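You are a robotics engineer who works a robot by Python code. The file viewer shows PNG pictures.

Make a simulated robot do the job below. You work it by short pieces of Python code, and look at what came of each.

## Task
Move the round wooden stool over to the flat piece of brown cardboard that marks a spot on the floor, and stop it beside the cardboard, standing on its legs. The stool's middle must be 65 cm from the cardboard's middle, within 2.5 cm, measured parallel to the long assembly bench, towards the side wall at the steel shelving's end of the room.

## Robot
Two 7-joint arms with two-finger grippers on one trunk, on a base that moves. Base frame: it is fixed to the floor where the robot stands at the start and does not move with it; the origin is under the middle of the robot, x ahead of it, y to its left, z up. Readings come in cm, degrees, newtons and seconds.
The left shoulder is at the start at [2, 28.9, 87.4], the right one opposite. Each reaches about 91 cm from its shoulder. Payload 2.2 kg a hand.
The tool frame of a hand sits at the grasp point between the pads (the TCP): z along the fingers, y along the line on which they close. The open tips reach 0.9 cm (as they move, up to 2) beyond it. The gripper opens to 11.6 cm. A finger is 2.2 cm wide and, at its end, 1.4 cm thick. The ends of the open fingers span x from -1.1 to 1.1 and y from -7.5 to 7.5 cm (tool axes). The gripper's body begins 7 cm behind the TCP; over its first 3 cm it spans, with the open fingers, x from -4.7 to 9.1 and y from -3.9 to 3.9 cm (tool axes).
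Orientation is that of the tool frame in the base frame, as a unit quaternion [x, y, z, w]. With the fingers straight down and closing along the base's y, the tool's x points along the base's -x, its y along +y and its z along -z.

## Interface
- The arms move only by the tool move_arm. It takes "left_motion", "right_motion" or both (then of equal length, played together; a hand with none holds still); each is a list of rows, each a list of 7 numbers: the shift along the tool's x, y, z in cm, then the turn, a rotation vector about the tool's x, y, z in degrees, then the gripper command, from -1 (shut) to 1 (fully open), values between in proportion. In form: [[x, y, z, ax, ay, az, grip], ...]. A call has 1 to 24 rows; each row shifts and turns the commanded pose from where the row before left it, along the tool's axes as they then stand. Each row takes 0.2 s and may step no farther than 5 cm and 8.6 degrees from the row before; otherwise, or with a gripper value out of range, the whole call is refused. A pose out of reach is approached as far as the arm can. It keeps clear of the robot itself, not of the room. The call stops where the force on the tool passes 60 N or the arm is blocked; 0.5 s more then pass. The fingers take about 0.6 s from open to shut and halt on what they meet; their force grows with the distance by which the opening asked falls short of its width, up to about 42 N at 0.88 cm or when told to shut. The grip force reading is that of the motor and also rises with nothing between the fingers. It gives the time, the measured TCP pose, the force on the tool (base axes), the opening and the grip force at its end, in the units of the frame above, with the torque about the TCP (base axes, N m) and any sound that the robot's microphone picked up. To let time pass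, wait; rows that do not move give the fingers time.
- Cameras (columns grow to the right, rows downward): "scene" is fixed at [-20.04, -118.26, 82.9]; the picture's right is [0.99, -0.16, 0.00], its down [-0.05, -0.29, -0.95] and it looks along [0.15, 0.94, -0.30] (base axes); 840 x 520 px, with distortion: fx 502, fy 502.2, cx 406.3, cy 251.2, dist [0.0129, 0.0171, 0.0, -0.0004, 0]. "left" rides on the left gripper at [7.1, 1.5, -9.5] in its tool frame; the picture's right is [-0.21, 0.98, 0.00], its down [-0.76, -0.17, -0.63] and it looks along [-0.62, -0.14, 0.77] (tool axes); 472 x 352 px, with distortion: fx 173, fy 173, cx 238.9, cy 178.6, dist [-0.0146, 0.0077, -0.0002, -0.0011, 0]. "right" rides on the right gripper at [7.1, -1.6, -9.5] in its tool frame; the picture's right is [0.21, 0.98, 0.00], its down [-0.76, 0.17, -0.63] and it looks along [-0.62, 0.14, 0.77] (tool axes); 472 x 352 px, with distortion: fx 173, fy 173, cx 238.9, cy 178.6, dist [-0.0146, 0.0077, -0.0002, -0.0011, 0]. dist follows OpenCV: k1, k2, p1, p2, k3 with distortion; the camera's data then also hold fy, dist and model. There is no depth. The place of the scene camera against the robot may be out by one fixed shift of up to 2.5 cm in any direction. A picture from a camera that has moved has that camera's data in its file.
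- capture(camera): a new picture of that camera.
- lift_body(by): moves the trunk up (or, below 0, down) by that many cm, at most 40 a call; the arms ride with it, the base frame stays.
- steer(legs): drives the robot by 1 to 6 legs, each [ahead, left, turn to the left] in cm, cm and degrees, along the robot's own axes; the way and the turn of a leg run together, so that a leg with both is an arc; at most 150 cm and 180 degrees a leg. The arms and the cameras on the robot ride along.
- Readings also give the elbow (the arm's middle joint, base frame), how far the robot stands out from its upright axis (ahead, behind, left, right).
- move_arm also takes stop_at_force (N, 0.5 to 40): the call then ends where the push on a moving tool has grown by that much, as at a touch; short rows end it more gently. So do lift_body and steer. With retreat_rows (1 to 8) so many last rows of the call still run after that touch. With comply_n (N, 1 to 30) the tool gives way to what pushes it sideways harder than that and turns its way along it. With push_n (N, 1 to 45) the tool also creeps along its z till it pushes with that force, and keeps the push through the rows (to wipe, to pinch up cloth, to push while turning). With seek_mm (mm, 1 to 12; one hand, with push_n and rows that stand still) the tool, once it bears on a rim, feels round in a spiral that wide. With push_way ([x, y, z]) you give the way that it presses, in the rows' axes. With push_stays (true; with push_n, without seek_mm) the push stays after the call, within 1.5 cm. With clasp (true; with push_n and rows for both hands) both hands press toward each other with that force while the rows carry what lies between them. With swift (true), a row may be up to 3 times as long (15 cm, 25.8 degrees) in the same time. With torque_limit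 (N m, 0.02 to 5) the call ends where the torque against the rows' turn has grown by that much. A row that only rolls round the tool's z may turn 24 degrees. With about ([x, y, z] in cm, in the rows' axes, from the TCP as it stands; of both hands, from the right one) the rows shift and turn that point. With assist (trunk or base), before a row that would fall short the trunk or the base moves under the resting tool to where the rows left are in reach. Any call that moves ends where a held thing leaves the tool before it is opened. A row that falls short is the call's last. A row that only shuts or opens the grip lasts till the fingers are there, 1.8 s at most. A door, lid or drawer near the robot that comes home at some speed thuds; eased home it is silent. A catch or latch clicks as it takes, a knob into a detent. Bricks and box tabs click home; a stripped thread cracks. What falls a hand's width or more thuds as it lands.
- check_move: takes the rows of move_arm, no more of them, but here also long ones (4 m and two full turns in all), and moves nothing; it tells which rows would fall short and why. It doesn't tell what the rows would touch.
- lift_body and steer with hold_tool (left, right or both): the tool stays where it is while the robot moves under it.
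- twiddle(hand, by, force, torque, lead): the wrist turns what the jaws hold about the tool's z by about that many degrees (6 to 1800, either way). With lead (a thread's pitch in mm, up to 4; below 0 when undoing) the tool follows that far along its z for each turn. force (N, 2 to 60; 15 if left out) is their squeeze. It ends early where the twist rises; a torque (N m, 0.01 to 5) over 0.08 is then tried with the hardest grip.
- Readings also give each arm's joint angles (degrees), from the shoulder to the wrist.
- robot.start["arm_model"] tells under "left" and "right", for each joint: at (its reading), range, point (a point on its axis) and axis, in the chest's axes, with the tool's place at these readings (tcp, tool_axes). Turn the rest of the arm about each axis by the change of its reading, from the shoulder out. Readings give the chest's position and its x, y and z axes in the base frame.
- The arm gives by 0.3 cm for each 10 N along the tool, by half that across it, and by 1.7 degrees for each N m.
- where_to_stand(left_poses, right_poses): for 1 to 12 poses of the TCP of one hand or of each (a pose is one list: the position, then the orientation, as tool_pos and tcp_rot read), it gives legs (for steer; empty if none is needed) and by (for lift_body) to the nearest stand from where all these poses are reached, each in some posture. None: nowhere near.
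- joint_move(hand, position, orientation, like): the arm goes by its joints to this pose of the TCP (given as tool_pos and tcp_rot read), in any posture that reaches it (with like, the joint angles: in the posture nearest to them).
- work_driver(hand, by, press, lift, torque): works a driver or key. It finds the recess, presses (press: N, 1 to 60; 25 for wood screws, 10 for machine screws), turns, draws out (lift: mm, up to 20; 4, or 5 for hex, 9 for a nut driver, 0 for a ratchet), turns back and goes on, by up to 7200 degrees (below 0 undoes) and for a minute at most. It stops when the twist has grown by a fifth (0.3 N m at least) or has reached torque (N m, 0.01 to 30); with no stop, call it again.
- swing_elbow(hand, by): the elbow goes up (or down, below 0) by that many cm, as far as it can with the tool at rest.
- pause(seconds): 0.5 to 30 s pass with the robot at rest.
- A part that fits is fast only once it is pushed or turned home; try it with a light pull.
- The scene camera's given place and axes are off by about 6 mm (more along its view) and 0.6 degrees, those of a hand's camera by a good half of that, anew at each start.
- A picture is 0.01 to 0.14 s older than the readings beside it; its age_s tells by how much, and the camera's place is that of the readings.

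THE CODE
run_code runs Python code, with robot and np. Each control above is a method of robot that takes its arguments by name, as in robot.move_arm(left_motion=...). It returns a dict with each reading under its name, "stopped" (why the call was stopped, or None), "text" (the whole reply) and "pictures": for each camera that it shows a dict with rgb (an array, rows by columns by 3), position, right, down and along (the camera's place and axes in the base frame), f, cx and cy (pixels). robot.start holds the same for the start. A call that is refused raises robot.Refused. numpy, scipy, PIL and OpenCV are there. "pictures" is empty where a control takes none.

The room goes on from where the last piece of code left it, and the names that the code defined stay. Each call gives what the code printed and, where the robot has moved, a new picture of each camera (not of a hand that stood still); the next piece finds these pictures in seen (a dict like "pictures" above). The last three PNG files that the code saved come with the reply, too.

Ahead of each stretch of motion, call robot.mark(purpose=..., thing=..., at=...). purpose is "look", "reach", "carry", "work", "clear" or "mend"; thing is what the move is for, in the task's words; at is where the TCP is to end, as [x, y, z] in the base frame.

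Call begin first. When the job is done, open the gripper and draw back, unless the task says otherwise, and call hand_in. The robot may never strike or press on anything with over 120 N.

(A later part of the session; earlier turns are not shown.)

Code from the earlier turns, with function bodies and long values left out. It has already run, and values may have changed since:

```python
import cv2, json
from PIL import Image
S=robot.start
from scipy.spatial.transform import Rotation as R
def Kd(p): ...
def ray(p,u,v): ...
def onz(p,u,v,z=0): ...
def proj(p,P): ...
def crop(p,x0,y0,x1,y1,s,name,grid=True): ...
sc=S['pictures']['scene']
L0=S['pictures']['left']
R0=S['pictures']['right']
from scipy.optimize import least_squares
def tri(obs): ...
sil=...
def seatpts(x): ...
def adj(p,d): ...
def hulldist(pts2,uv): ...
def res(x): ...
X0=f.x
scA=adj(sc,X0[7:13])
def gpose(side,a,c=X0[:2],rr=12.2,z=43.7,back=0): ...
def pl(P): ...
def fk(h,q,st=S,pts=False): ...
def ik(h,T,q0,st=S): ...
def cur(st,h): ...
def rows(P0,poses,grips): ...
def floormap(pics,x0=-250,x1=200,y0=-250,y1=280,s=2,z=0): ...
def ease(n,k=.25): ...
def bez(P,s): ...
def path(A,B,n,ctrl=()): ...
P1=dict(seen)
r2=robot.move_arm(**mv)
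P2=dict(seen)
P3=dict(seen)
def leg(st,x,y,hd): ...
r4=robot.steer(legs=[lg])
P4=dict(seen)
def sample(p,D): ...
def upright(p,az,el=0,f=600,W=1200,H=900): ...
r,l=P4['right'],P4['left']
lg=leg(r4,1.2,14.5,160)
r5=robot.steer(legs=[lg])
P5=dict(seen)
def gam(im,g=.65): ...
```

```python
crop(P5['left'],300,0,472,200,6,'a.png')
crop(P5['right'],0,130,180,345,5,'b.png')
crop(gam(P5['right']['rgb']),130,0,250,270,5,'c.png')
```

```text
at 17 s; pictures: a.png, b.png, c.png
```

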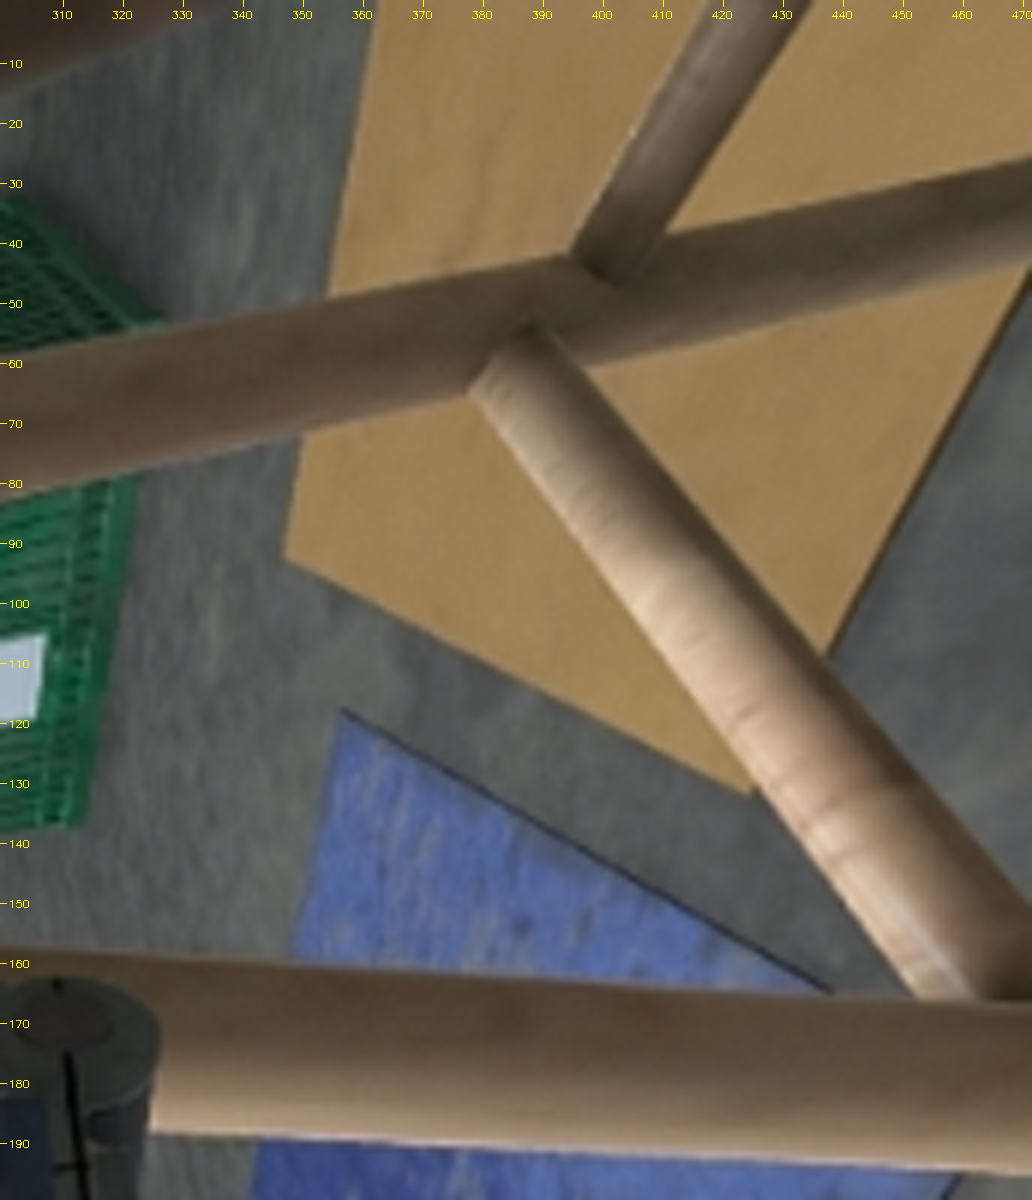

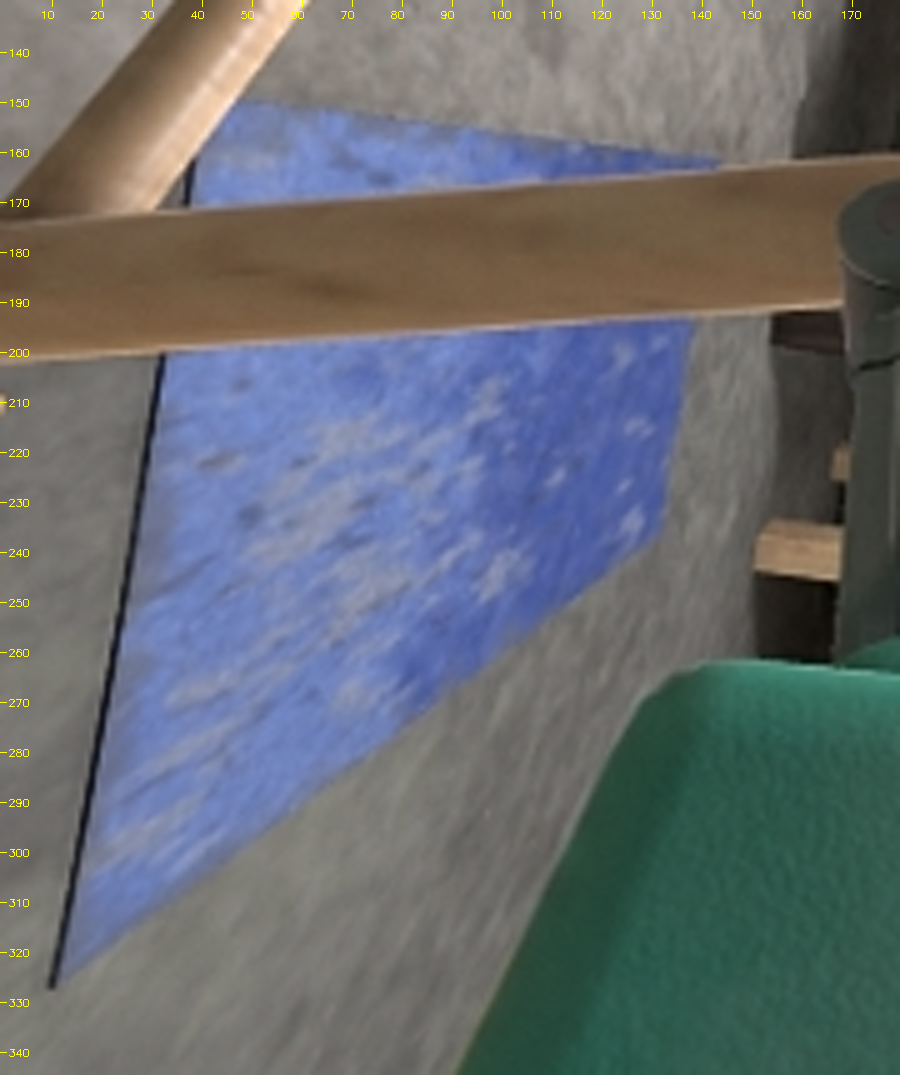

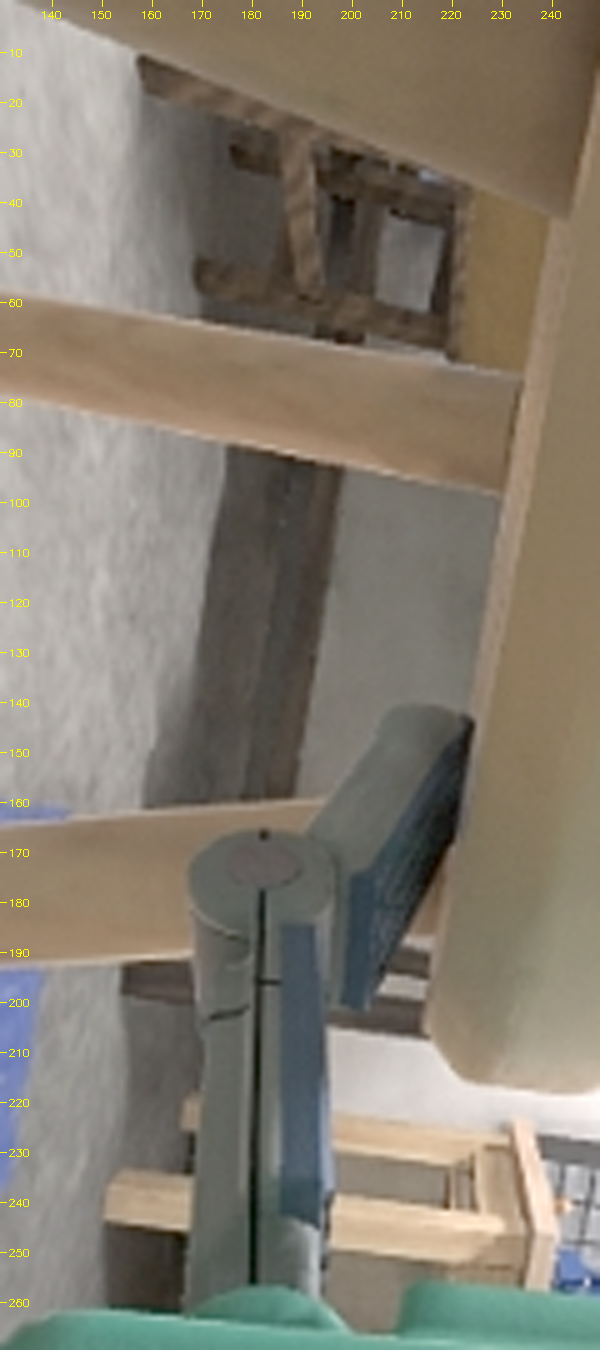

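```python
from scipy.ndimage import map_coordinates,gaussian_filter1d
def edge(p,a,b,n=5,w=3,ch=(.3,.59,.11),sign=0):
    im=p['rgb'].astype(float)@np.array(ch);a=np.array(a,float);b=np.array(b,float);d=(b-a);Ln=np.linalg.norm(d);d/=Ln;nn=np.array([-d[1],d[0]]);out=[]
    ts=np.arange(-w-2,w+2.01,.1)
    for s in (np.arange(n)+.5)/n:
        c=a+(b-a)*s;al=np.linspace(-1,1,9)*min(Ln/n/2,5)
        Pp=c+ts[:,None,None]*nn+al[None,:,None]*d
        pr=map_coordinates(im,[Pp[...,1],Pp[...,0]],order=1,mode='nearest').mean(1)
        g=np.abs(gaussian_filter1d(pr,6,order=1));g[np.abs(ts)>w]=0
        out.append(c+ts[np.argmax(g)]*nn)
    return np.array(out)
V={'S':(sc,'S'),'L0':(L0,'L'),'R0':(R0,'R')}
for i,P in((1,P1),(2,P2),(3,P3),(4,P4),(5,P5)):V[f'L{i}']=(P['left'],'L');V[f'R{i}']=(P['right'],'R')
E=[]
def add(v,line,a,b,img=None,**k):E.append((v,line,edge(img or V[v][0],a,b,**k)))
add('S','cN',(156,298.3),(241,290));add('S','cE',(244.3,293),(240.9,331));add('S','cS',(237,333.8),(130,346.8),w=1.2);add('S','cW',(128,343),(150.5,302))
add('R4','cW',(101.5,15),(109.5,50),n=3);add('R4','cW',(116.5,80),(127,129),n=3);add('R4','cN',(125,135.7),(96,163.5));add('R4','cS',(68,7),(97,10.8));add('R4','cE',(2.5,63),(37,119.5),w=1.5);add('R4','cE',(53,146),(63,163),n=2,w=1.5)
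add('L4','cN',(413.7,197),(438.5,305));add('L4','cW',(442,311.5),(469,329.5))
add('L5','cN',(362,3),(354.7,45),n=3);add('L5','cN',(349.5,74),(347,90),n=2);add('L5','cW',(350,94),(420,129.8));add('L5','cS',(438,105),(468,48),w=1.5)
bl=(-1,0,1)
add('R5','mN',(15,323.5),(129,240),ch=bl);add('R5','mS',(52,149.7),(135,160),ch=bl);add('R5','mW',(138.3,196),(132.3,233),ch=bl)
add('L5','mN',(355.7,122),(349.3,156),ch=bl);add('S','mN',(3,326.5),(119,312.6),ch=bl)
# skirting tops
add('S','A',(2,220.5),(50,217.5));add('S','A',(224,205.3),(366,195.3));add('S','B',(445,197.7),(836,355),img=P5['scene'],n=12,w=4)
add('R0','B',(3,260.5),(130,261));add('R0','B',(350,261.5),(468,262))
add('L0','B',(15,290),(125,260));add('L0','B',(180,247),(330,208.5));add('L0','B',(410,188),(468,172.7))
add('L1','B',(284,80),(305,124));add('R1','B',(191,18),(184,50));add('R1','B',(174,80),(162,130));add('R1','B',(134,235),(124,275))
add('L3','B',(298,90),(328,154));add('L3','B',(350,197),(385,268));add('R3','B',(155,88),(139,158));add('R3','B',(122,200),(79,346),w=5)
add('L4','A',(277,94),(286,140));
im=[]
Pts=[('S','mNE',(123,312.5)),('R4','mNE',(131.5,104)),('L5','mNE',(356.3,117.5)),('R5','mNE',(10.3,327.3)),('S','mSE',(92,374))]
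def rect(x,z):
    a=np.radians(x[4]);u=np.array([np.cos(a),np.sin(a),0]);v=np.array([-np.sin(a),np.cos(a),0]);c=np.array([x[0],x[1],z])
    return c,u*x[2]/2,v*x[3]/2
def unpack(x):
    d={};i=0
    for k,v in init.items():d[k]=x[i:i+len(v)];i+=len(v)
    return d
def cams(d):
    out={}
    for k,(p,t) in V.items():
        if t=='S':out[k]=adj(p,d['S'])
        else:
            M=np.array([p['right'],p['down'],p['along']]).T
            out[k]=adj(p,np.r_[M@d[t][:3],M@d[t][3:]]+d[k])
    return out
def model(d):
    Ls={};Ps={}
    for pre_,key,z in(('c','card',.4),('m','mat',.3)):
        c,u,v=rect(d[key],z);Ls.update({pre_+'N':(c+v,u),pre_+'S':(c-v,u),pre_+'E':(c+u,v),pre_+'W':(c-u,v)});Ps.update({pre_+'NE':c+u+v,pre_+'SE':c+u-v,pre_+'NW':c-u+v,pre_+'SW':c-u-v})
    a,dA,dB,hs=d['room'];a=np.radians(a);u=np.array([np.cos(a),np.sin(a),0]);v=np.array([-np.sin(a),np.cos(a),0])
    Ls['A']=(v*dA+[0,0,hs],u);Ls['B']=(u*dB+[0,0,hs],v)
    return Ls,Ps
def norm_(p,uv):
    K,dd=Kd(p);return np.c_[cv2.undistortPointsIter(np.array(uv,float)[:,None],K,dd,None,None,(3,100,1e-10))[:,0],np.ones(len(uv))]
def feet(x,z=0):
    a=np.radians(x[6]+np.array([135,225,315,45]));return np.c_[x[0]+x[5]*np.cos(a),x[1]+x[5]*np.sin(a),np.full(4,z)]
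extra=lambda d,C:[]
def bres(x,show=False):
    d=unpack(x);C=cams(d);Ls,Ps=model(d);out=[]
    for (v,ln,uv),nr in zip(E,NR):
        p=C[v];n=np.cross(Ls[ln][0]-p['position'],Ls[ln][1]);n=np.array([p['right'],p['down'],p['along']])@n
        e=nr@n/np.hypot(n[0],n[1])*p['f'];out+=list(e/.5)
        if show:print(v,ln,e)
    for v,nm,uv in Pts:
        e=proj(C[v],Ps[nm])[0]-uv;out+=list(e/.7)
        if show:print(v,nm,e)
    s=d['stool'];P=seatpts(s);c,l,r=C['S'],C['L0'],C['R0']
    for p,(_,pts) in zip((c,l,r),sil): out+=list(np.array(hulldist(proj(p,P),pts))/.7)
    F=feet(s);o=[]
    o+=list((proj(c,F)-[(535,368.5),(581,429),(687,418.7),(623,361.5)]).ravel())
    o+=list((proj(l,F)-[(167.5,83),(89.5,102.5),(137,169),(198.5,158.5)]).ravel())
    o+=list((proj(r,F)-[(294,127),(205,107),(198,179),(265.5,190)]).ravel())
    k=[s[7],s[8],s[3]]
    o+=list((proj(c,k)[0]-[662.5,245.8])/.5)+list((proj(l,k)[0]-[97.8,253.3])/.5)
    for h,uv in(('left',[(510.3,181),(524.7,187.3)]),('right',[(525,242.7),(547,257.3)])):
        T=np.array(S[h+'_tool_pos'])+R.from_quat(S[h+'_tcp_rot']).apply([[0,5.72,.9],[0,-7.1,.9]])
        o+=list((proj(c,T)-uv).ravel())
    if show:print(np.array(o))
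    out+=o+list(extra(d,C))
    out+=list(d['S']/[1.6,1.6,1.6,.5,.5,.5])+list(d['L']/.27)+list(d['R']/.27)
    for k in V:
        if k!='S':out+=list(d[k]/[.12,.12,.12,.2,.2,.2])
    return np.array(out)
def solve():
    global NR,init
    init={**base_init,**{k:np.zeros(6) for k in V if k!='S'}}
    NR=[norm_(V[v][0],uv) for v,_,uv in E]
    f=least_squares(bres,np.concatenate([np.array(v,float) for v in init.values()]),loss='soft_l1',f_scale=1.5,max_nfev=12)
    sd=unpack(np.sqrt(np.diag(np.linalg.inv(f.jac.T@f.jac))));D=unpack(f.x);bres(f.x,True)
    for k in base_init:print(k,D[k],'+-',sd[k])
    return D
base_init=dict(S=X0[7:13],L=np.zeros(6),R=np.zeros(6),card=[-73.3,81,38,46,5.8],mat=[-127,60,58,50,8.8],room=[12,262,120,12],stool=np.r_[X0[:7],X0[25:]])
D=solve()
```

```text
S cN [-0.11 -0.34 -0.26 -0.19 -0.32]
S cE [0.15 0.09 0.13 0.07 0.02]
S cS [ 0.   -0.22 -0.06 -0.2  -0.15]
S cW [-0.03  0.03 -0.01 -0.04 -0.07]
R4 cW [-0.01  0.1  -0.02]
R4 cW [ 0.02  0.11 -0.01]
R4 cN [0.16 0.23 0.2  0.16 0.12]
R4 cS [-0.16 -0.14 -0.24  0.05 -0.07]
R4 cE [-0.04 -0.   -0.05 -0.06 -0.05]
R4 cE [-0.03 -0.07]
L4 cN [0.09 0.12 0.08 0.13 0.04]
L4 cW [-0.01 -0.04  0.02  0.07  0.03]
L5 cN [-0.26 -0.22 -0.33]
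L5 cN [-0.18 -0.19]
L5 cW [ 0.   -0.11 -0.02  0.14  0.07]
L5 cS [0.18 0.19 0.14 0.21 0.1 ]
R5 mN [0.39 0.17 0.6  0.89 1.34]
R5 mS [-0.33 -0.07 -0.02 -0.17  0.08]
R5 mW [-1.47 -1.65 -1.83 -1.5  -1.97]
L5 mN [ 0.11  0.01  0.01  0.01 -0.29]
S mN [ 0.24 -0.07 -0.49 -0.13 -0.06]
S A [0.22 0.25 0.39 0.33 0.37]
S A [0.07 0.08 0.09 0.01 0.04]
S B [ 0.28  0.18  0.07  0.15  0.01 -0.04 -0.   -0.09 -0.11 -0.16 -0.24 -0.25]
R0 B [ 0.06  0.19 -0.04 -0.19 -0.12]
R0 B [ 0.24  0.19  0.07 -0.05 -0.42]
L0 B [0.2  0.09 0.09 0.12 0.2 ]
L0 B [ 0.05 -0.04  0.01  0.02  0.06]
L0 B [-0.04  0.   -0.08 -0.08 -0.01]
L1 B [ 0.25  0.09  0.02 -0.15 -0.22]
R1 B [-0.07 -0.08 -0.08  0.02  0.02]
R1 B [-0.06  0.02 -0.1  -0.12 -0.05]
R1 B [ 0.02  0.03  0.04  0.16 -0.02]
L3 B [-0.7  -1.4  -1.3  -0.91 -0.03]
L3 B [ 0.76  0.7  -0.78  0.18  2.17]
R3 B [-1.3  -0.71  0.47  3.25  3.21]
R3 B [-0.47 -0.26 -0.28 -0.17  0.66]
L4 A [-0.1  -0.11 -0.11 -0.21 -0.1 ]
S mNE [ 0.72 -0.11]
R4 mNE [-0.19  0.22]
L5 mNE [0.11 0.06]
R5 mNE [ 1.96 -2.06]
S mSE [ 0.17 -1.15]
[-0.77  0.66 -0.59 -0.36  0.15 -0.56 -0.11  0.27  0.22  0.07 -0.43 -0.24
 -0.02  0.34  0.26 -0.33  0.    0.69  0.58  0.72  0.6   0.12  0.77  0.5
 -0.5   0.22 -0.11  0.85  1.07  0.68  1.09  0.54  0.26  0.15 -0.48  0.13]
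S [ 1.38  1.02  0.57  0.5   0.12 -0.17] +- [0.49 0.36 0.26 0.08 0.05 0.15]
L [ 0.13 -0.13  0.37 -0.24  0.14 -0.24] +- [0.22 0.17 0.19 0.17 0.15 0.17]
R [-0.02 -0.05  0.12 -0.01 -0.55  0.13] +- [0.2  0.17 0.18 0.14 0.18 0.14]
card [-72.82  80.7   37.88  46.17   5.85] +- [0.27 0.27 0.15 0.2  0.22]
mat [-126.61   59.79   59.23   49.6     8.71] +- [0.95 0.36 1.66 0.28 0.29]
room [ 11.69 261.79 120.86  12.29] +- [0.16 3.03 1.03 0.49]
stool [60.6   2.38 14.48 44.73  3.02 21.71 -0.67 71.76  1.29] +- [0.17 0.21 0.09 0.12 0.12 0.12 0.33 0.21 0.26]
at 17 s; pictures: none, as the robot has not moved
```

```python
def target(D):
    a=np.radians(D['room'][0]);return D['card'][:2]+65*np.array([np.sin(a),-np.cos(a)])
T=target(D)
def rot2(a):a=np.radians(a);return np.array([[np.cos(a),-np.sin(a)],[np.sin(a),np.cos(a)]])
def mid(st):return (np.array(st['left_tool_pos'])+st['right_tool_pos'])/2
off=D['stool'][:2]-mid(r2)[:2]
def stool_at(st):return mid(st)[:2]+rot2(st['robot x, y, heading'][2]+.2)@off
b=r5['robot x, y, heading'];rel=rot2(-b[2])@(stool_at(r5)-b[:2])
HD=183;xy=T-rot2(HD)@rel;lg=leg(r5,*xy,HD-.5);print(T,off,rel,xy,lg)
robot.mark(purpose='carry',thing='round wooden stool',at=[float(T[0]),float(T[1]+12),50.4])
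r6=robot.steer(legs=[lg]);print(r6['text']);print(stool_at(r6))
```

```text
[-59.65  17.04] [0.43 0.32] [60.99  1.97] [ 1.15 22.21] [1.5264609569019079, -7.997351058938793, 21.5]
time: 18.8
left_tool_pos: [-58.75, 6.27, 50.24]
left_tcp_rot: [0.688, 0.167, -0.166, -0.686]
left_contact_force: [0.3, -0.4, -16.5]
left_wrist_torque: [0.03, -0.11, 0.04]
left_finger_gap: 3.02
left_finger_force: 41.4
left_joint angles: [53.8, 27.8, 77.3, 51.8, 35.7, -51.7, -59.6]
left_elbow: [-26.29, -21.6, 74.07]
right_tool_pos: [-59.57, 30.01, 50.42]
right_tcp_rot: [0.696, -0.139, -0.14, 0.69]
right_contact_force: [0.1, -0.1, -16.4]
right_wrist_torque: [-0.03, 0.09, 0.0]
right_finger_gap: 3.03
right_finger_force: 41.6
right_joint angles: [57.1, 23.8, 69.9, 52.9, 45.3, -50.0, -65.1]
right_elbow: [-30.84, 62.27, 74.83]
trunk travel left (down, up): [-8.8, 40.2]
robot x, y, heading: [1.08, 22.56, -177.9]
stands out: [62.3, 30.8, 50.4, 48.9]
chest position: [0.28, 22.67, 94.51]
chest axes: [[-0.9993, -0.0368, -0.0091], [0.0367, -0.9993, 0.0017], [-0.0091, 0.0014, 1.0]]
[-59.58  17.8 ]
at 19 s; pictures: scene, right, left
```

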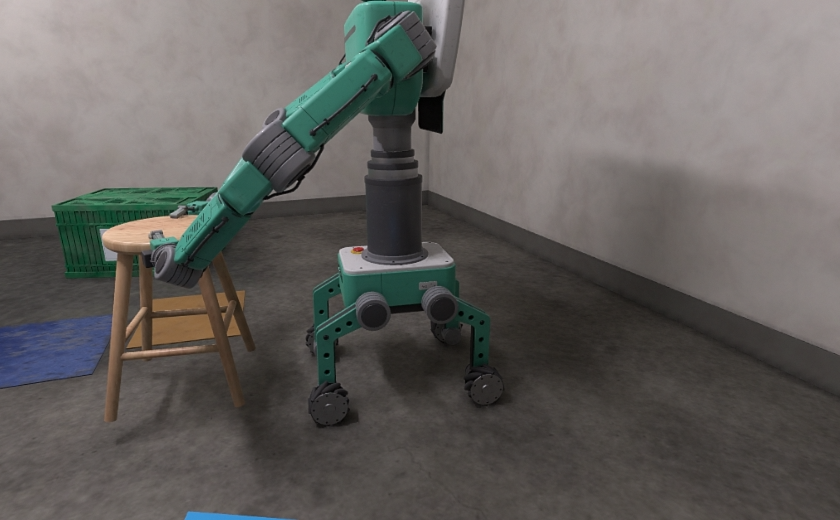

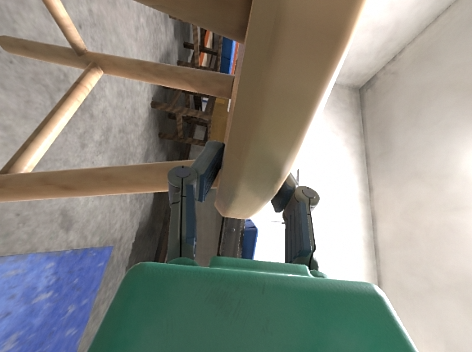

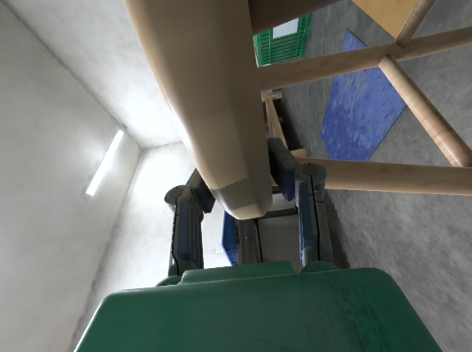

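```python
P6=dict(seen)
Image.fromarray(gam(upright(P6['right'],220,-3,1000,1500,700))).save('a.png')
C=cams(D);scA=C['S']
s=D['stool'].copy();s[:2]=stool_at(r6);dz=mid(r6)[2]-mid(r2)[2];s[3]+=dz;s[6]+=182.3
def overlay(img,s,dz,name,box=(90,195,280,460),k=4):
    x0,y0,x1,y1=box
    im=cv2.resize(img[y0:y1,x0:x1],None,fx=k,fy=k,interpolation=cv2.INTER_CUBIC)
    tf=lambda P:((proj(scA,P)-[x0,y0]+.5)*k).round().astype(np.int32)
    cv2.polylines(im,[cv2.convexHull(tf(seatpts(s)))],True,(255,0,0),1)
    a=np.linspace(0,6.28,20)
    for F in feet(s,dz):cv2.polylines(im,[tf(F+1.5*np.c_[np.cos(a),np.sin(a),0*a])],True,(0,255,255),1)
    Image.fromarray(im).save(name)
overlay(P6['scene']['rgb'],s,dz,'b.png')
# bench direction from its lower rail and the wall/ceiling line behind it
def linedir(p,uv):
    Pp=np.array([ray(p,*q)[1] for q in uv]);n=np.linalg.svd(Pp)[2][-1];d=np.cross(n,[0,0,1]);return np.degrees(np.arctan2(d[1],d[0]))%180-90
print('rail',linedir(C['R5'],edge(P5['right'],(198.3,96),(189.3,157),n=8)))
print('ceiling',linedir(C['R5'],edge(P5['right'],(415,10),(353,270),n=12,w=5)))
```

```text
rail 17.112471729049247
ceiling 11.831556055301874
at 19 s; pictures: a.png, b.png
```

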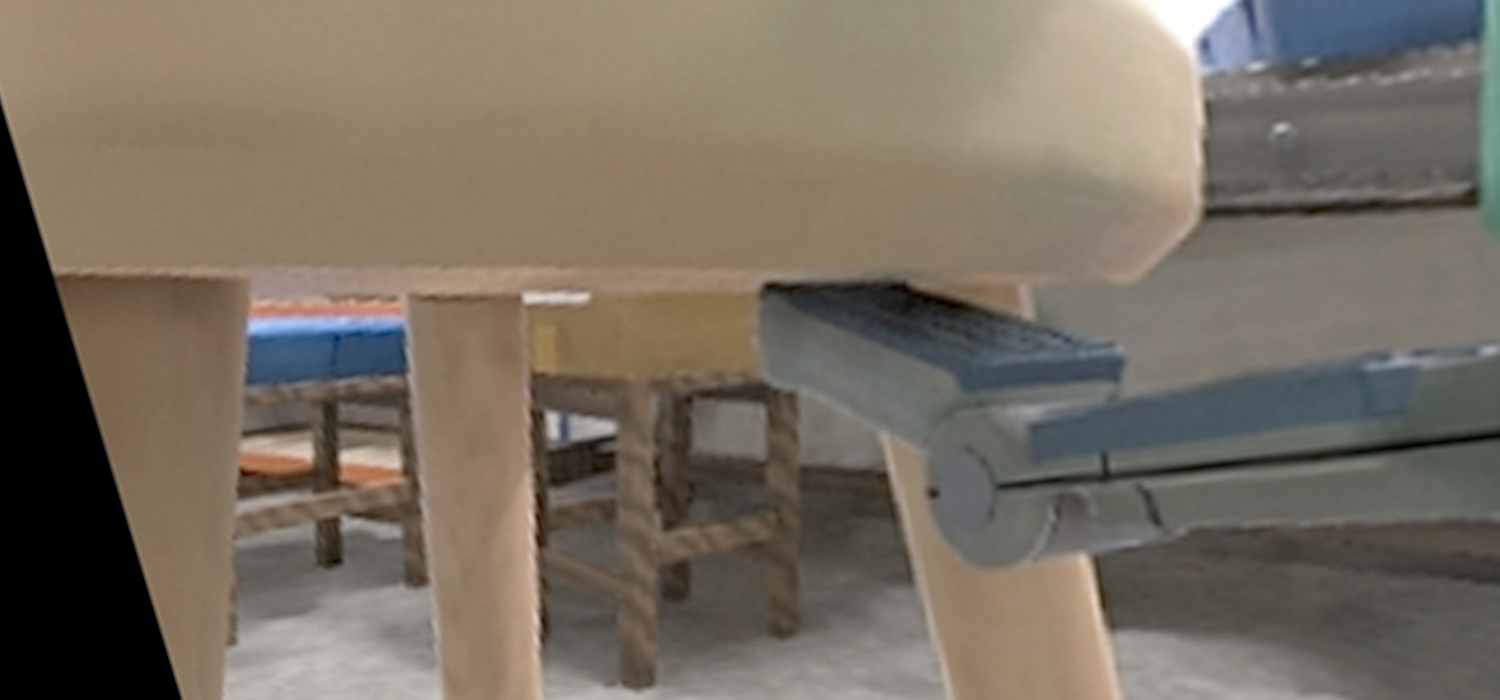

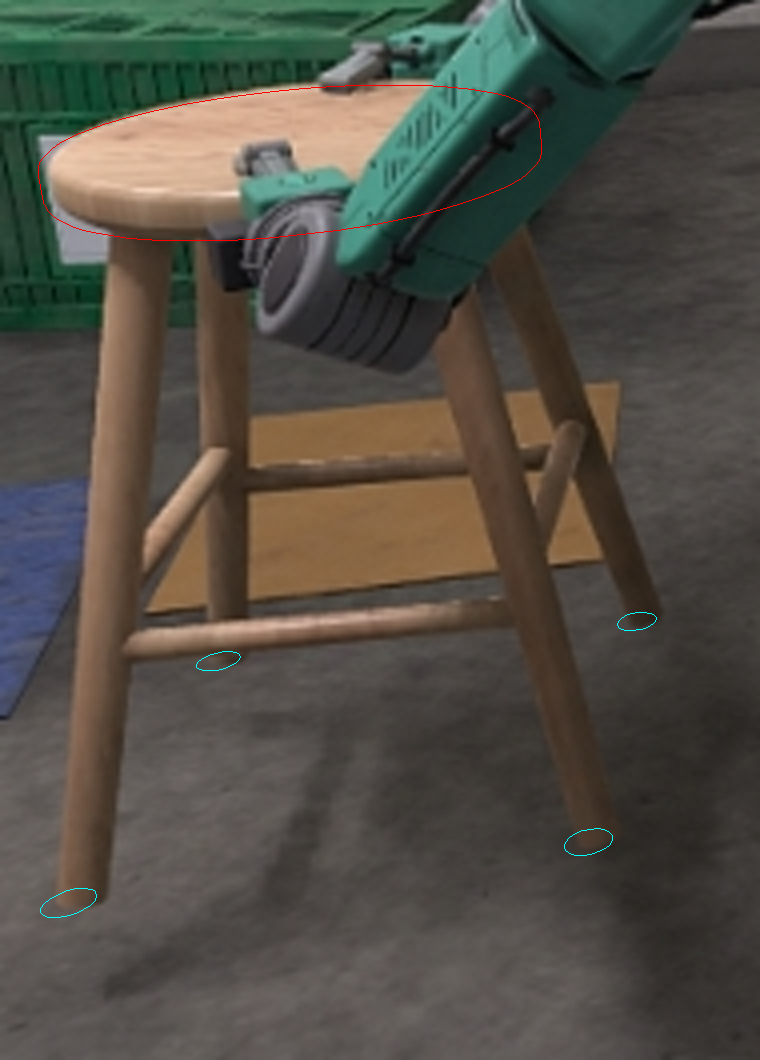

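```python
def avgcap(c,n=4):
    ps=[robot.capture(camera=c)['pictures'][c] for _ in range(n)];p=dict(ps[0]);p['rgb']=np.mean([q['rgb'] for q in ps],0).round().astype(np.uint8);return p
P6={c:avgcap(c) for c in('left','right','scene')}
crop(gam(P6['right']['rgb'],.5),120,80,290,275,6,'a.png')
crop(gam(P6['left']['rgb'],.5),205,130,365,275,6,'b.png')
im=cv2.resize(gam(P5['right']['rgb'],.5)[20:170,160:230],None,fx=8,fy=8,interpolation=cv2.INTER_CUBIC)
e=edge(P5['right'],(198.3,96),(189.3,157),n=8);print(e)
for q in e:cv2.circle(im,tuple(((q-[160,20]+.5)*8).astype(int).tolist()),2,(255,0,0),-1)
Image.fromarray(im).save('c.png')
```

```text
[[197.24  99.74]
 [196.51 107.42]
 [195.39 115.05]
 [194.26 122.67]
 [193.04 130.28]
 [191.82 137.89]
 [190.59 145.5 ]
 [189.37 153.11]]
at 19 s; pictures: a.png, b.png, c.png
```

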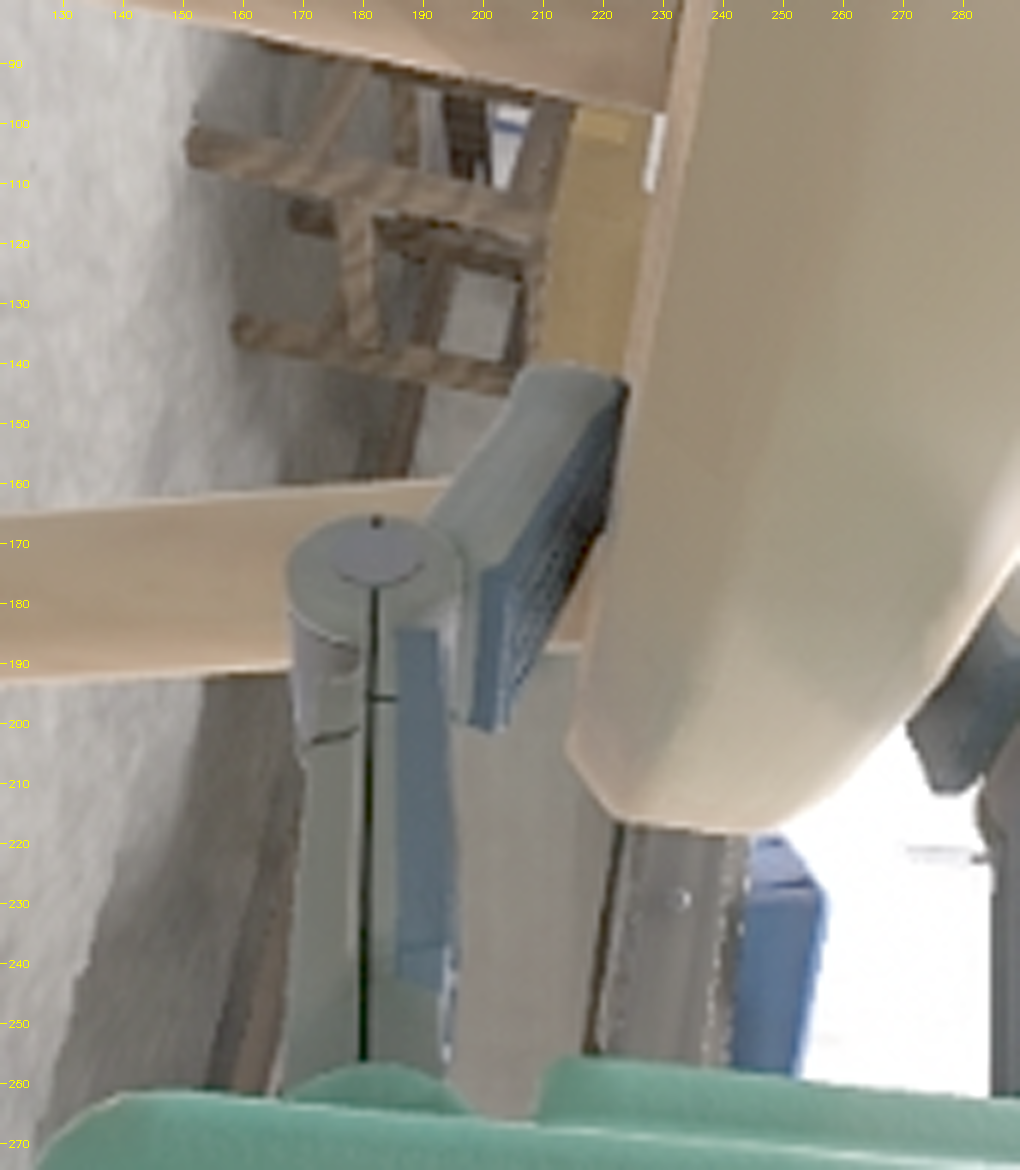

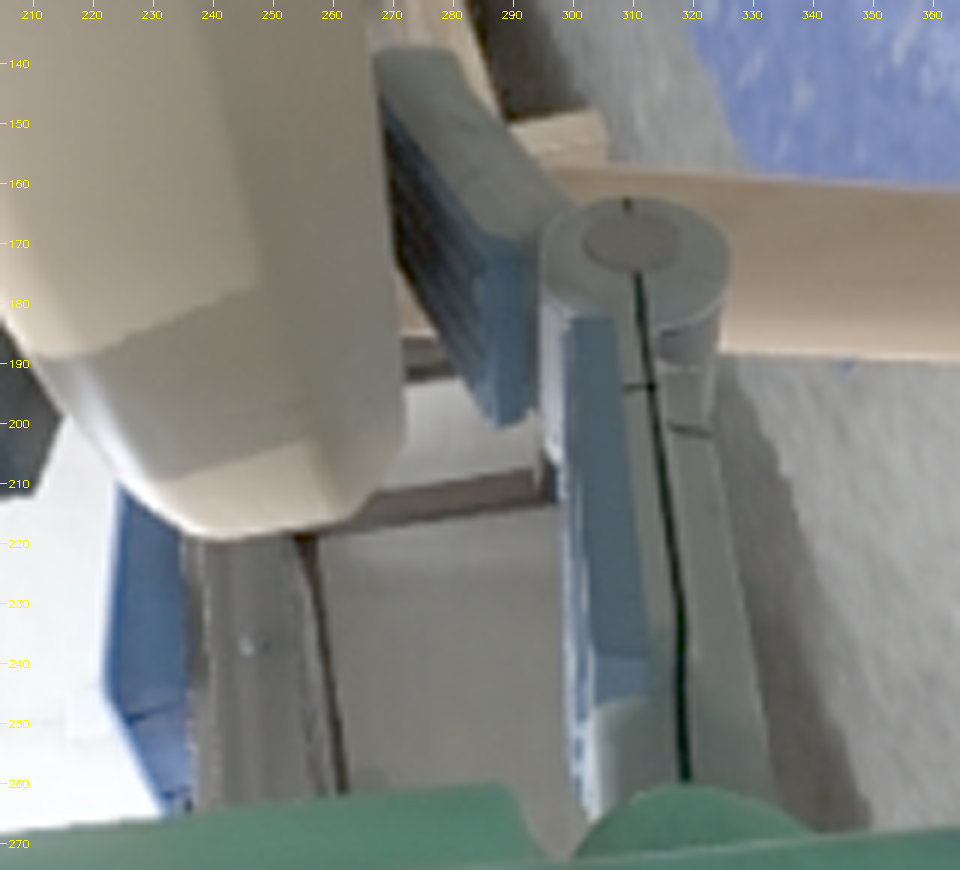

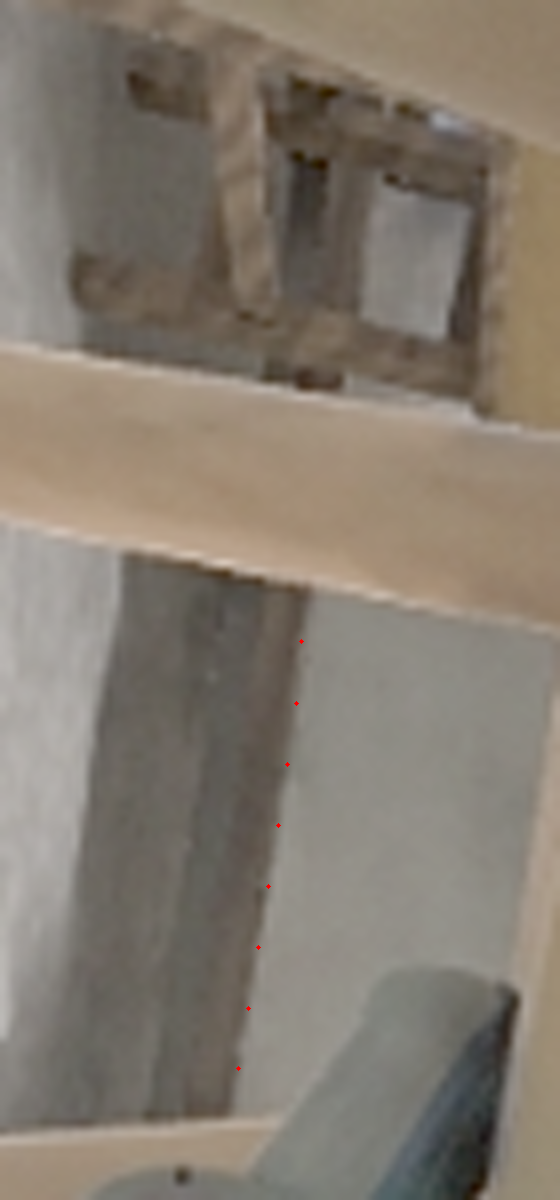

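```python
V['L6']=(P6['left'],'L');V['R6']=(P6['right'],'R')
D['L6']=np.zeros(6);D['R6']=np.zeros(6);C=cams(D)
r=P6['right']
e6=np.vstack([edge(r,(194.5,127),(192.6,137),n=2,w=2),edge(r,(189.6,147),(187.4,157),n=2,w=2),edge(r,(166.6,256),(165.6,261),n=1,w=1.2)])
e5=np.vstack([edge(P5['right'],(206,45),(204.5,58),n=2,w=2),edge(P5['right'],(197.5,102),(189.3,155),n=6)])
print('rail',linedir(C['R6'],e6),linedir(C['R5'],e5),e6,e5[:2])
print('ceil',linedir(C['R6'],edge(r,(360,95),(378,275),n=10,w=4)))
print('apron',linedir(C['R6'],edge(r,(221.5,220),(216.8,252),n=5,w=1.2)),linedir(C['L6'],edge(P6['left'],(257.5,223),(262.3,259),n=5,w=1.2)))
crop(P4['scene'],235,175,365,350,6,'a.png');crop(P5['scene'],115,190,295,395,5,'b.png');crop(P6['scene'],95,200,275,430,5,'c.png')
```

```text
rail 12.169242053172212 16.114716290568126 [[194.81 129.65]
 [193.47 134.57]
 [189.83 149.67]
 [188.73 154.67]
 [165.02 258.28]] [[205.43  48.23]
 [204.97  54.76]]
ceil 11.465129421878615
apron 6.47753578773569 3.8751205953859653
at 19 s; pictures: a.png, b.png, c.png
```

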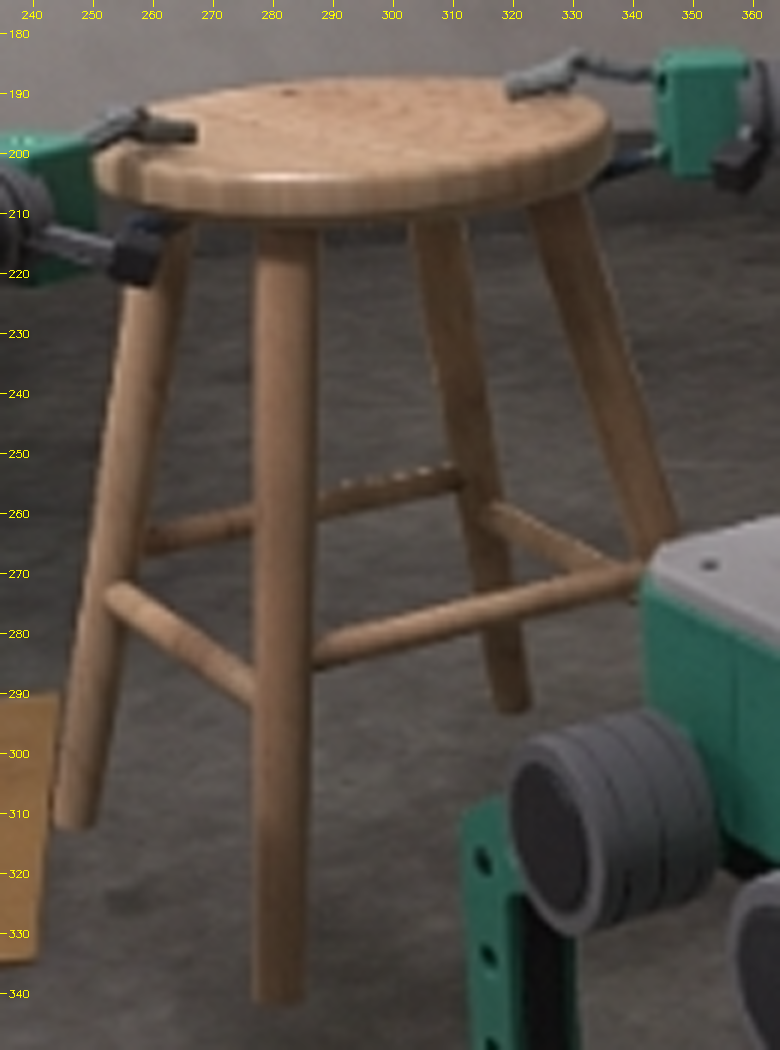

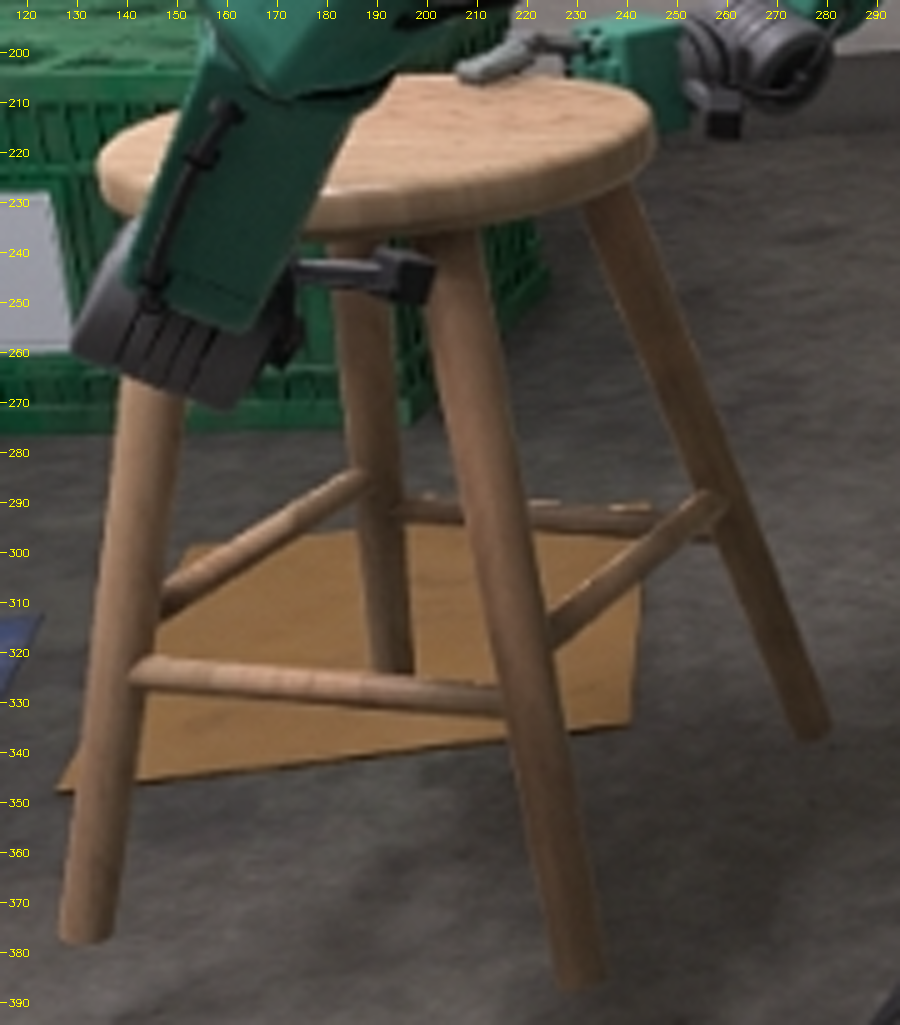

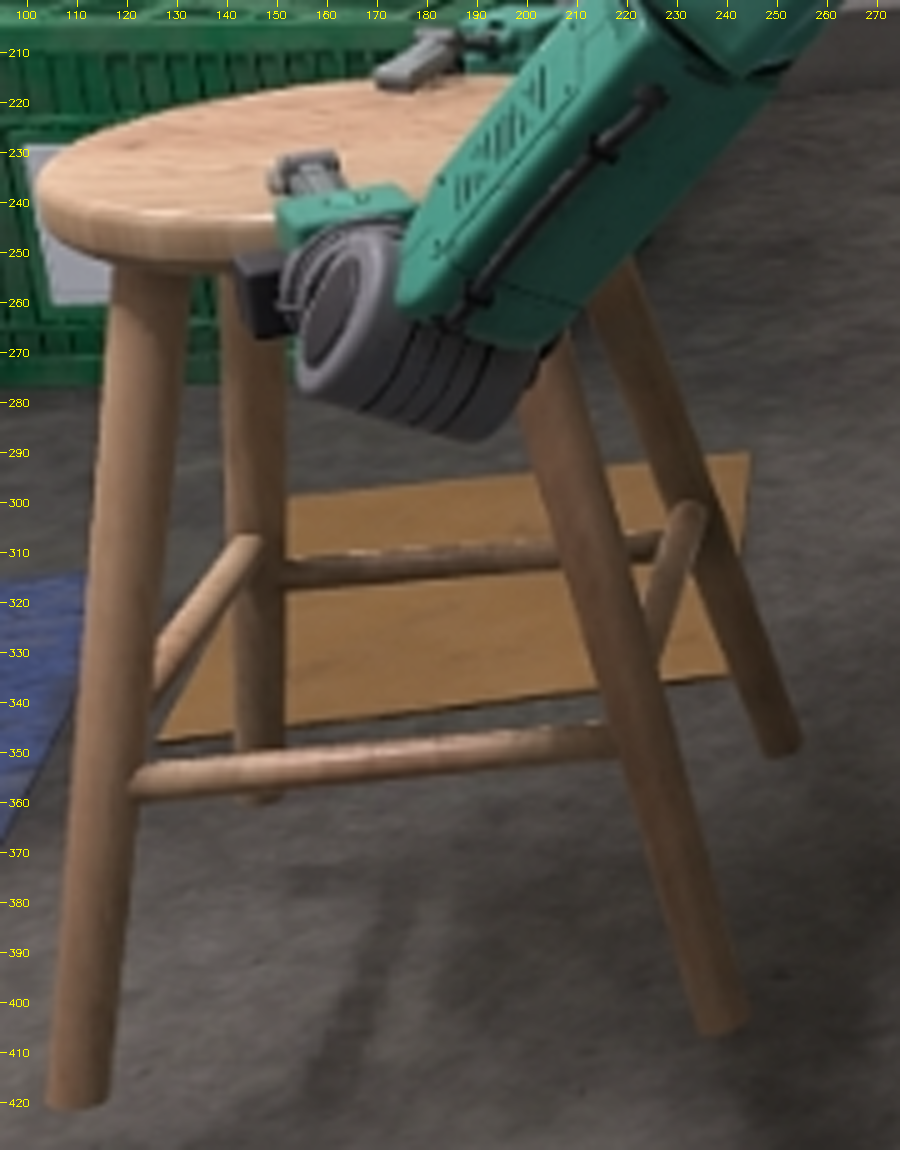

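```python
def ref(img,pts,c):
    out=[]
    return pts
car={4:(r4,[(250,201),(265,190.7),(285,187.6),(305,187),(333,191.5),(336.7,198),(325,208.3),(295,212.1),(270,211.5)],{0:(281,340.7),3:(247,311.3),2:(320,292.3)}),
     5:(r5,[(134.3,223),(140,215.3),(148,212),(200,204.3),(238,208),(245.3,217),(222,232.7),(190,237.3),(139,232.3)],{0:(230.5,386),1:(277,336),3:(131.7,376.5)}),
     6:(r6,[(101.7,237),(110,227.5),(130,220.2),(160,215.5),(192,214.5),(110,249.5),(135,254)],{0:(239.3,404.3),1:(251,349.3),2:(146.5,358.7),3:(110,419)})}
add('L6','cW',(354,3),(391,34),n=4,w=4)
silh={}
for v,p,segs in(('L1',P1['left'],[((189,5),(193,22)),((215,95),(219,107)),((247,166),(255,164.5)),((262,140),(261,130)),((252,56),(249,35))]),
                ('R1',P1['right'],[((303,5),(298,25)),((275,103),(271,114)),((232,168),(239,169)),((226,124),(231,92)),((237,61),(241,38))])):
    silh[v]=np.vstack([edge(p,a,b,n=1) for a,b in segs])
def carried(st,P,e=np.zeros(6)):
    Rm=R.from_rotvec(np.radians(e[3:])).as_matrix()@np.array(st['chest axes']).T@np.array(r2['chest axes'])
    return (P-mid(r2))@Rm.T+mid(st)+e[:3]
def extra(d,C):
    s=d['stool'];P=seatpts(s);F=feet(s);out=[]
    for k,(st,sl,ft) in car.items():
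        e=d[f'e{k}']
        out+=list(np.array(hulldist(proj(C['S'],carried(st,P+d['slip'],e)),sl))/.7)
        q=proj(C['S'],carried(st,F+d['slip'],e))
        for i,uv in ft.items():out+=list(q[i]-uv)
        out+=list(e/[.12,.12,.12,.5,.5,.5])
    for v,pts in silh.items():
        p=C[v];c=(P-p['position'])@np.array([p['right'],p['down'],p['along']]).T
        out+=list(hulldist(proj(p,P[(c[:,2]>1)&(np.hypot(c[:,0],c[:,1])<1.6*c[:,2])]),pts))
    return np.r_[out,d['slip']/.15]
base_init={k:D[k] for k in base_init};base_init.update(e4=np.zeros(6),e5=np.zeros(6),e6=np.zeros(6),slip=np.zeros(3))
E=[e for e in E if e[0] not in('L3','R3')]
import io,contextlib
buf=io.StringIO()
with contextlib.redirect_stdout(buf):D=solve()
print('\n'.join(buf.getvalue().splitlines()[-21:]));C=cams(D);scA=C['S'];print(extra(D,C))
now=carried(r6,np.r_[D['stool'][:2],43.3]+D['slip'],D['e6']);T=target(D)
print('seat',now,'feet',carried(r6,feet(D['stool'])+D['slip'],D['e6']),'target',T)
```

```text
L4 A [ 0.02  0.02  0.01 -0.08  0.02]
L6 cW [ 0.04 -0.03 -0.02 -0.02]
S mNE [ 0.84 -0.15]
R4 mNE [-0.27  0.18]
L5 mNE [0.19 0.11]
R5 mNE [ 1.78 -1.75]
S mSE [ 0.29 -1.13]
[-0.75  0.86 -0.51  0.02  0.24 -0.28 -0.08  0.4   0.3  -0.05 -0.11 -0.29
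  0.18  0.23  0.35 -0.48  0.08  0.49  0.55  0.49  0.58  0.03  0.83  0.43
 -0.33 -0.62  0.07  1.16  1.23  0.38  1.28  0.27  0.52 -0.03 -0.18 -0.01]
S [ 1.29  1.07  0.68  0.43  0.14 -0.19] +- [0.41 0.26 0.23 0.07 0.05 0.13]
L [-0.15 -0.05  0.39 -0.07  0.14  0.04] +- [0.13 0.14 0.16 0.15 0.12 0.13]
R [-0.21 -0.15  0.13 -0.02 -0.53  0.15] +- [0.13 0.14 0.17 0.14 0.17 0.14]
card [-72.84  80.56  37.86  46.09   5.8 ] +- [0.21 0.24 0.13 0.18 0.21]
mat [-126.78   59.65   59.6    49.51    8.65] +- [0.88 0.33 1.61 0.25 0.28]
room [ 11.74 261.72 120.95  12.05] +- [0.14 2.77 0.96 0.46]
stool [60.4   2.11 14.43 44.84  3.12 21.68 -0.66 71.58  1.13] +- [0.14 0.11 0.06 0.09 0.06 0.09 0.27 0.19 0.19]
e4 [ 0.04  0.01  0.04  0.15 -0.04  0.  ] +- [0.11 0.12 0.1  0.32 0.26 0.41]
e5 [ 0.05 -0.03 -0.1   0.09  0.06  0.01] +- [0.1  0.12 0.1  0.34 0.23 0.42]
e6 [ 0.04 -0.    0.07  0.05  0.02  0.01] +- [0.11 0.11 0.1  0.28 0.22 0.37]
slip [-0.18 -0.05  0.03] +- [0.17 0.13 0.1 ]
[ 0.54  0.48  1.1   0.97 -0.15  0.73  1.03  0.54  0.11 -0.31  0.29 -0.22
  0.   -0.17  0.24  0.35  0.05  0.36  0.31 -0.08  0.01  0.34  0.3   0.61
  0.56 -0.9   0.66  1.4   0.97 -0.71 -0.04 -0.49 -0.09  0.11 -0.28 -0.34
  0.4  -0.22 -0.81  0.17  0.12  0.01 -0.05  0.07  1.44  1.11  0.12 -0.7
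  0.7  -0.42 -0.86 -0.2  -0.62  0.2   0.01 -0.25 -0.31  0.31 -0.    0.6
  0.1   0.05  0.02  0.12 -0.03 -0.18  0.22  0.14 -0.12 -0.02  0.17 -0.77
 -1.19 -1.22 -0.31  0.22]
seat [-59.17  18.13  50.38] feet [[-43.32   3.15   7.14]
 [-44.1   33.8    7.11]
 [-74.76  33.02   7.01]
 [-73.98   2.37   7.04]] target [-59.61  16.92]
at 19 s; pictures: none, as the robot has not moved
```

```python
dxy=T-now[:2]
zs=[.4,1.2,2.2,3.2,4.2,5.1,5.8,6.3,6.65,6.9,7.05,7.2,7.3]
fr=np.minimum(1,np.array(zs)/5.1)
mv={}
for h in('left','right'):
    A=cur(r6,h);mv[h+'_motion']=rows(A,[(A[0]+np.r_[dxy*f_,-z],A[1]) for z,f_ in zip(zs,fr)],-1)
ck=robot.check_move(**mv);print(ck['text'])
if 'every row is in reach' in ck['text']:
    robot.mark(purpose='carry',thing='round wooden stool',at=[float(v) for v in np.array(r6['right_tool_pos'])+np.r_[dxy,-7.1]])
    r7=robot.move_arm(**mv,stop_at_force=20);print(r7['text'],r7['stopped'],mid(r7)-mid(r6))
```

```text
left hand would fall short: row 8, 9, 12 (row 8: the arm is stretched; short by 0.4 cm and 0.0 degrees; the last pose is in reach with the trunk moved by -5.0 cm; with assist the robot looks for a place from which the rows are in reach)
right hand would fall short: row 9 (row 9: the arm is stretched; short by 0.6 cm and 0.0 degrees; the last pose is in reach with the trunk moved by -5.0 cm; with assist the robot looks for a place from which the rows are in reach)
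at 19 s; pictures: scene
```

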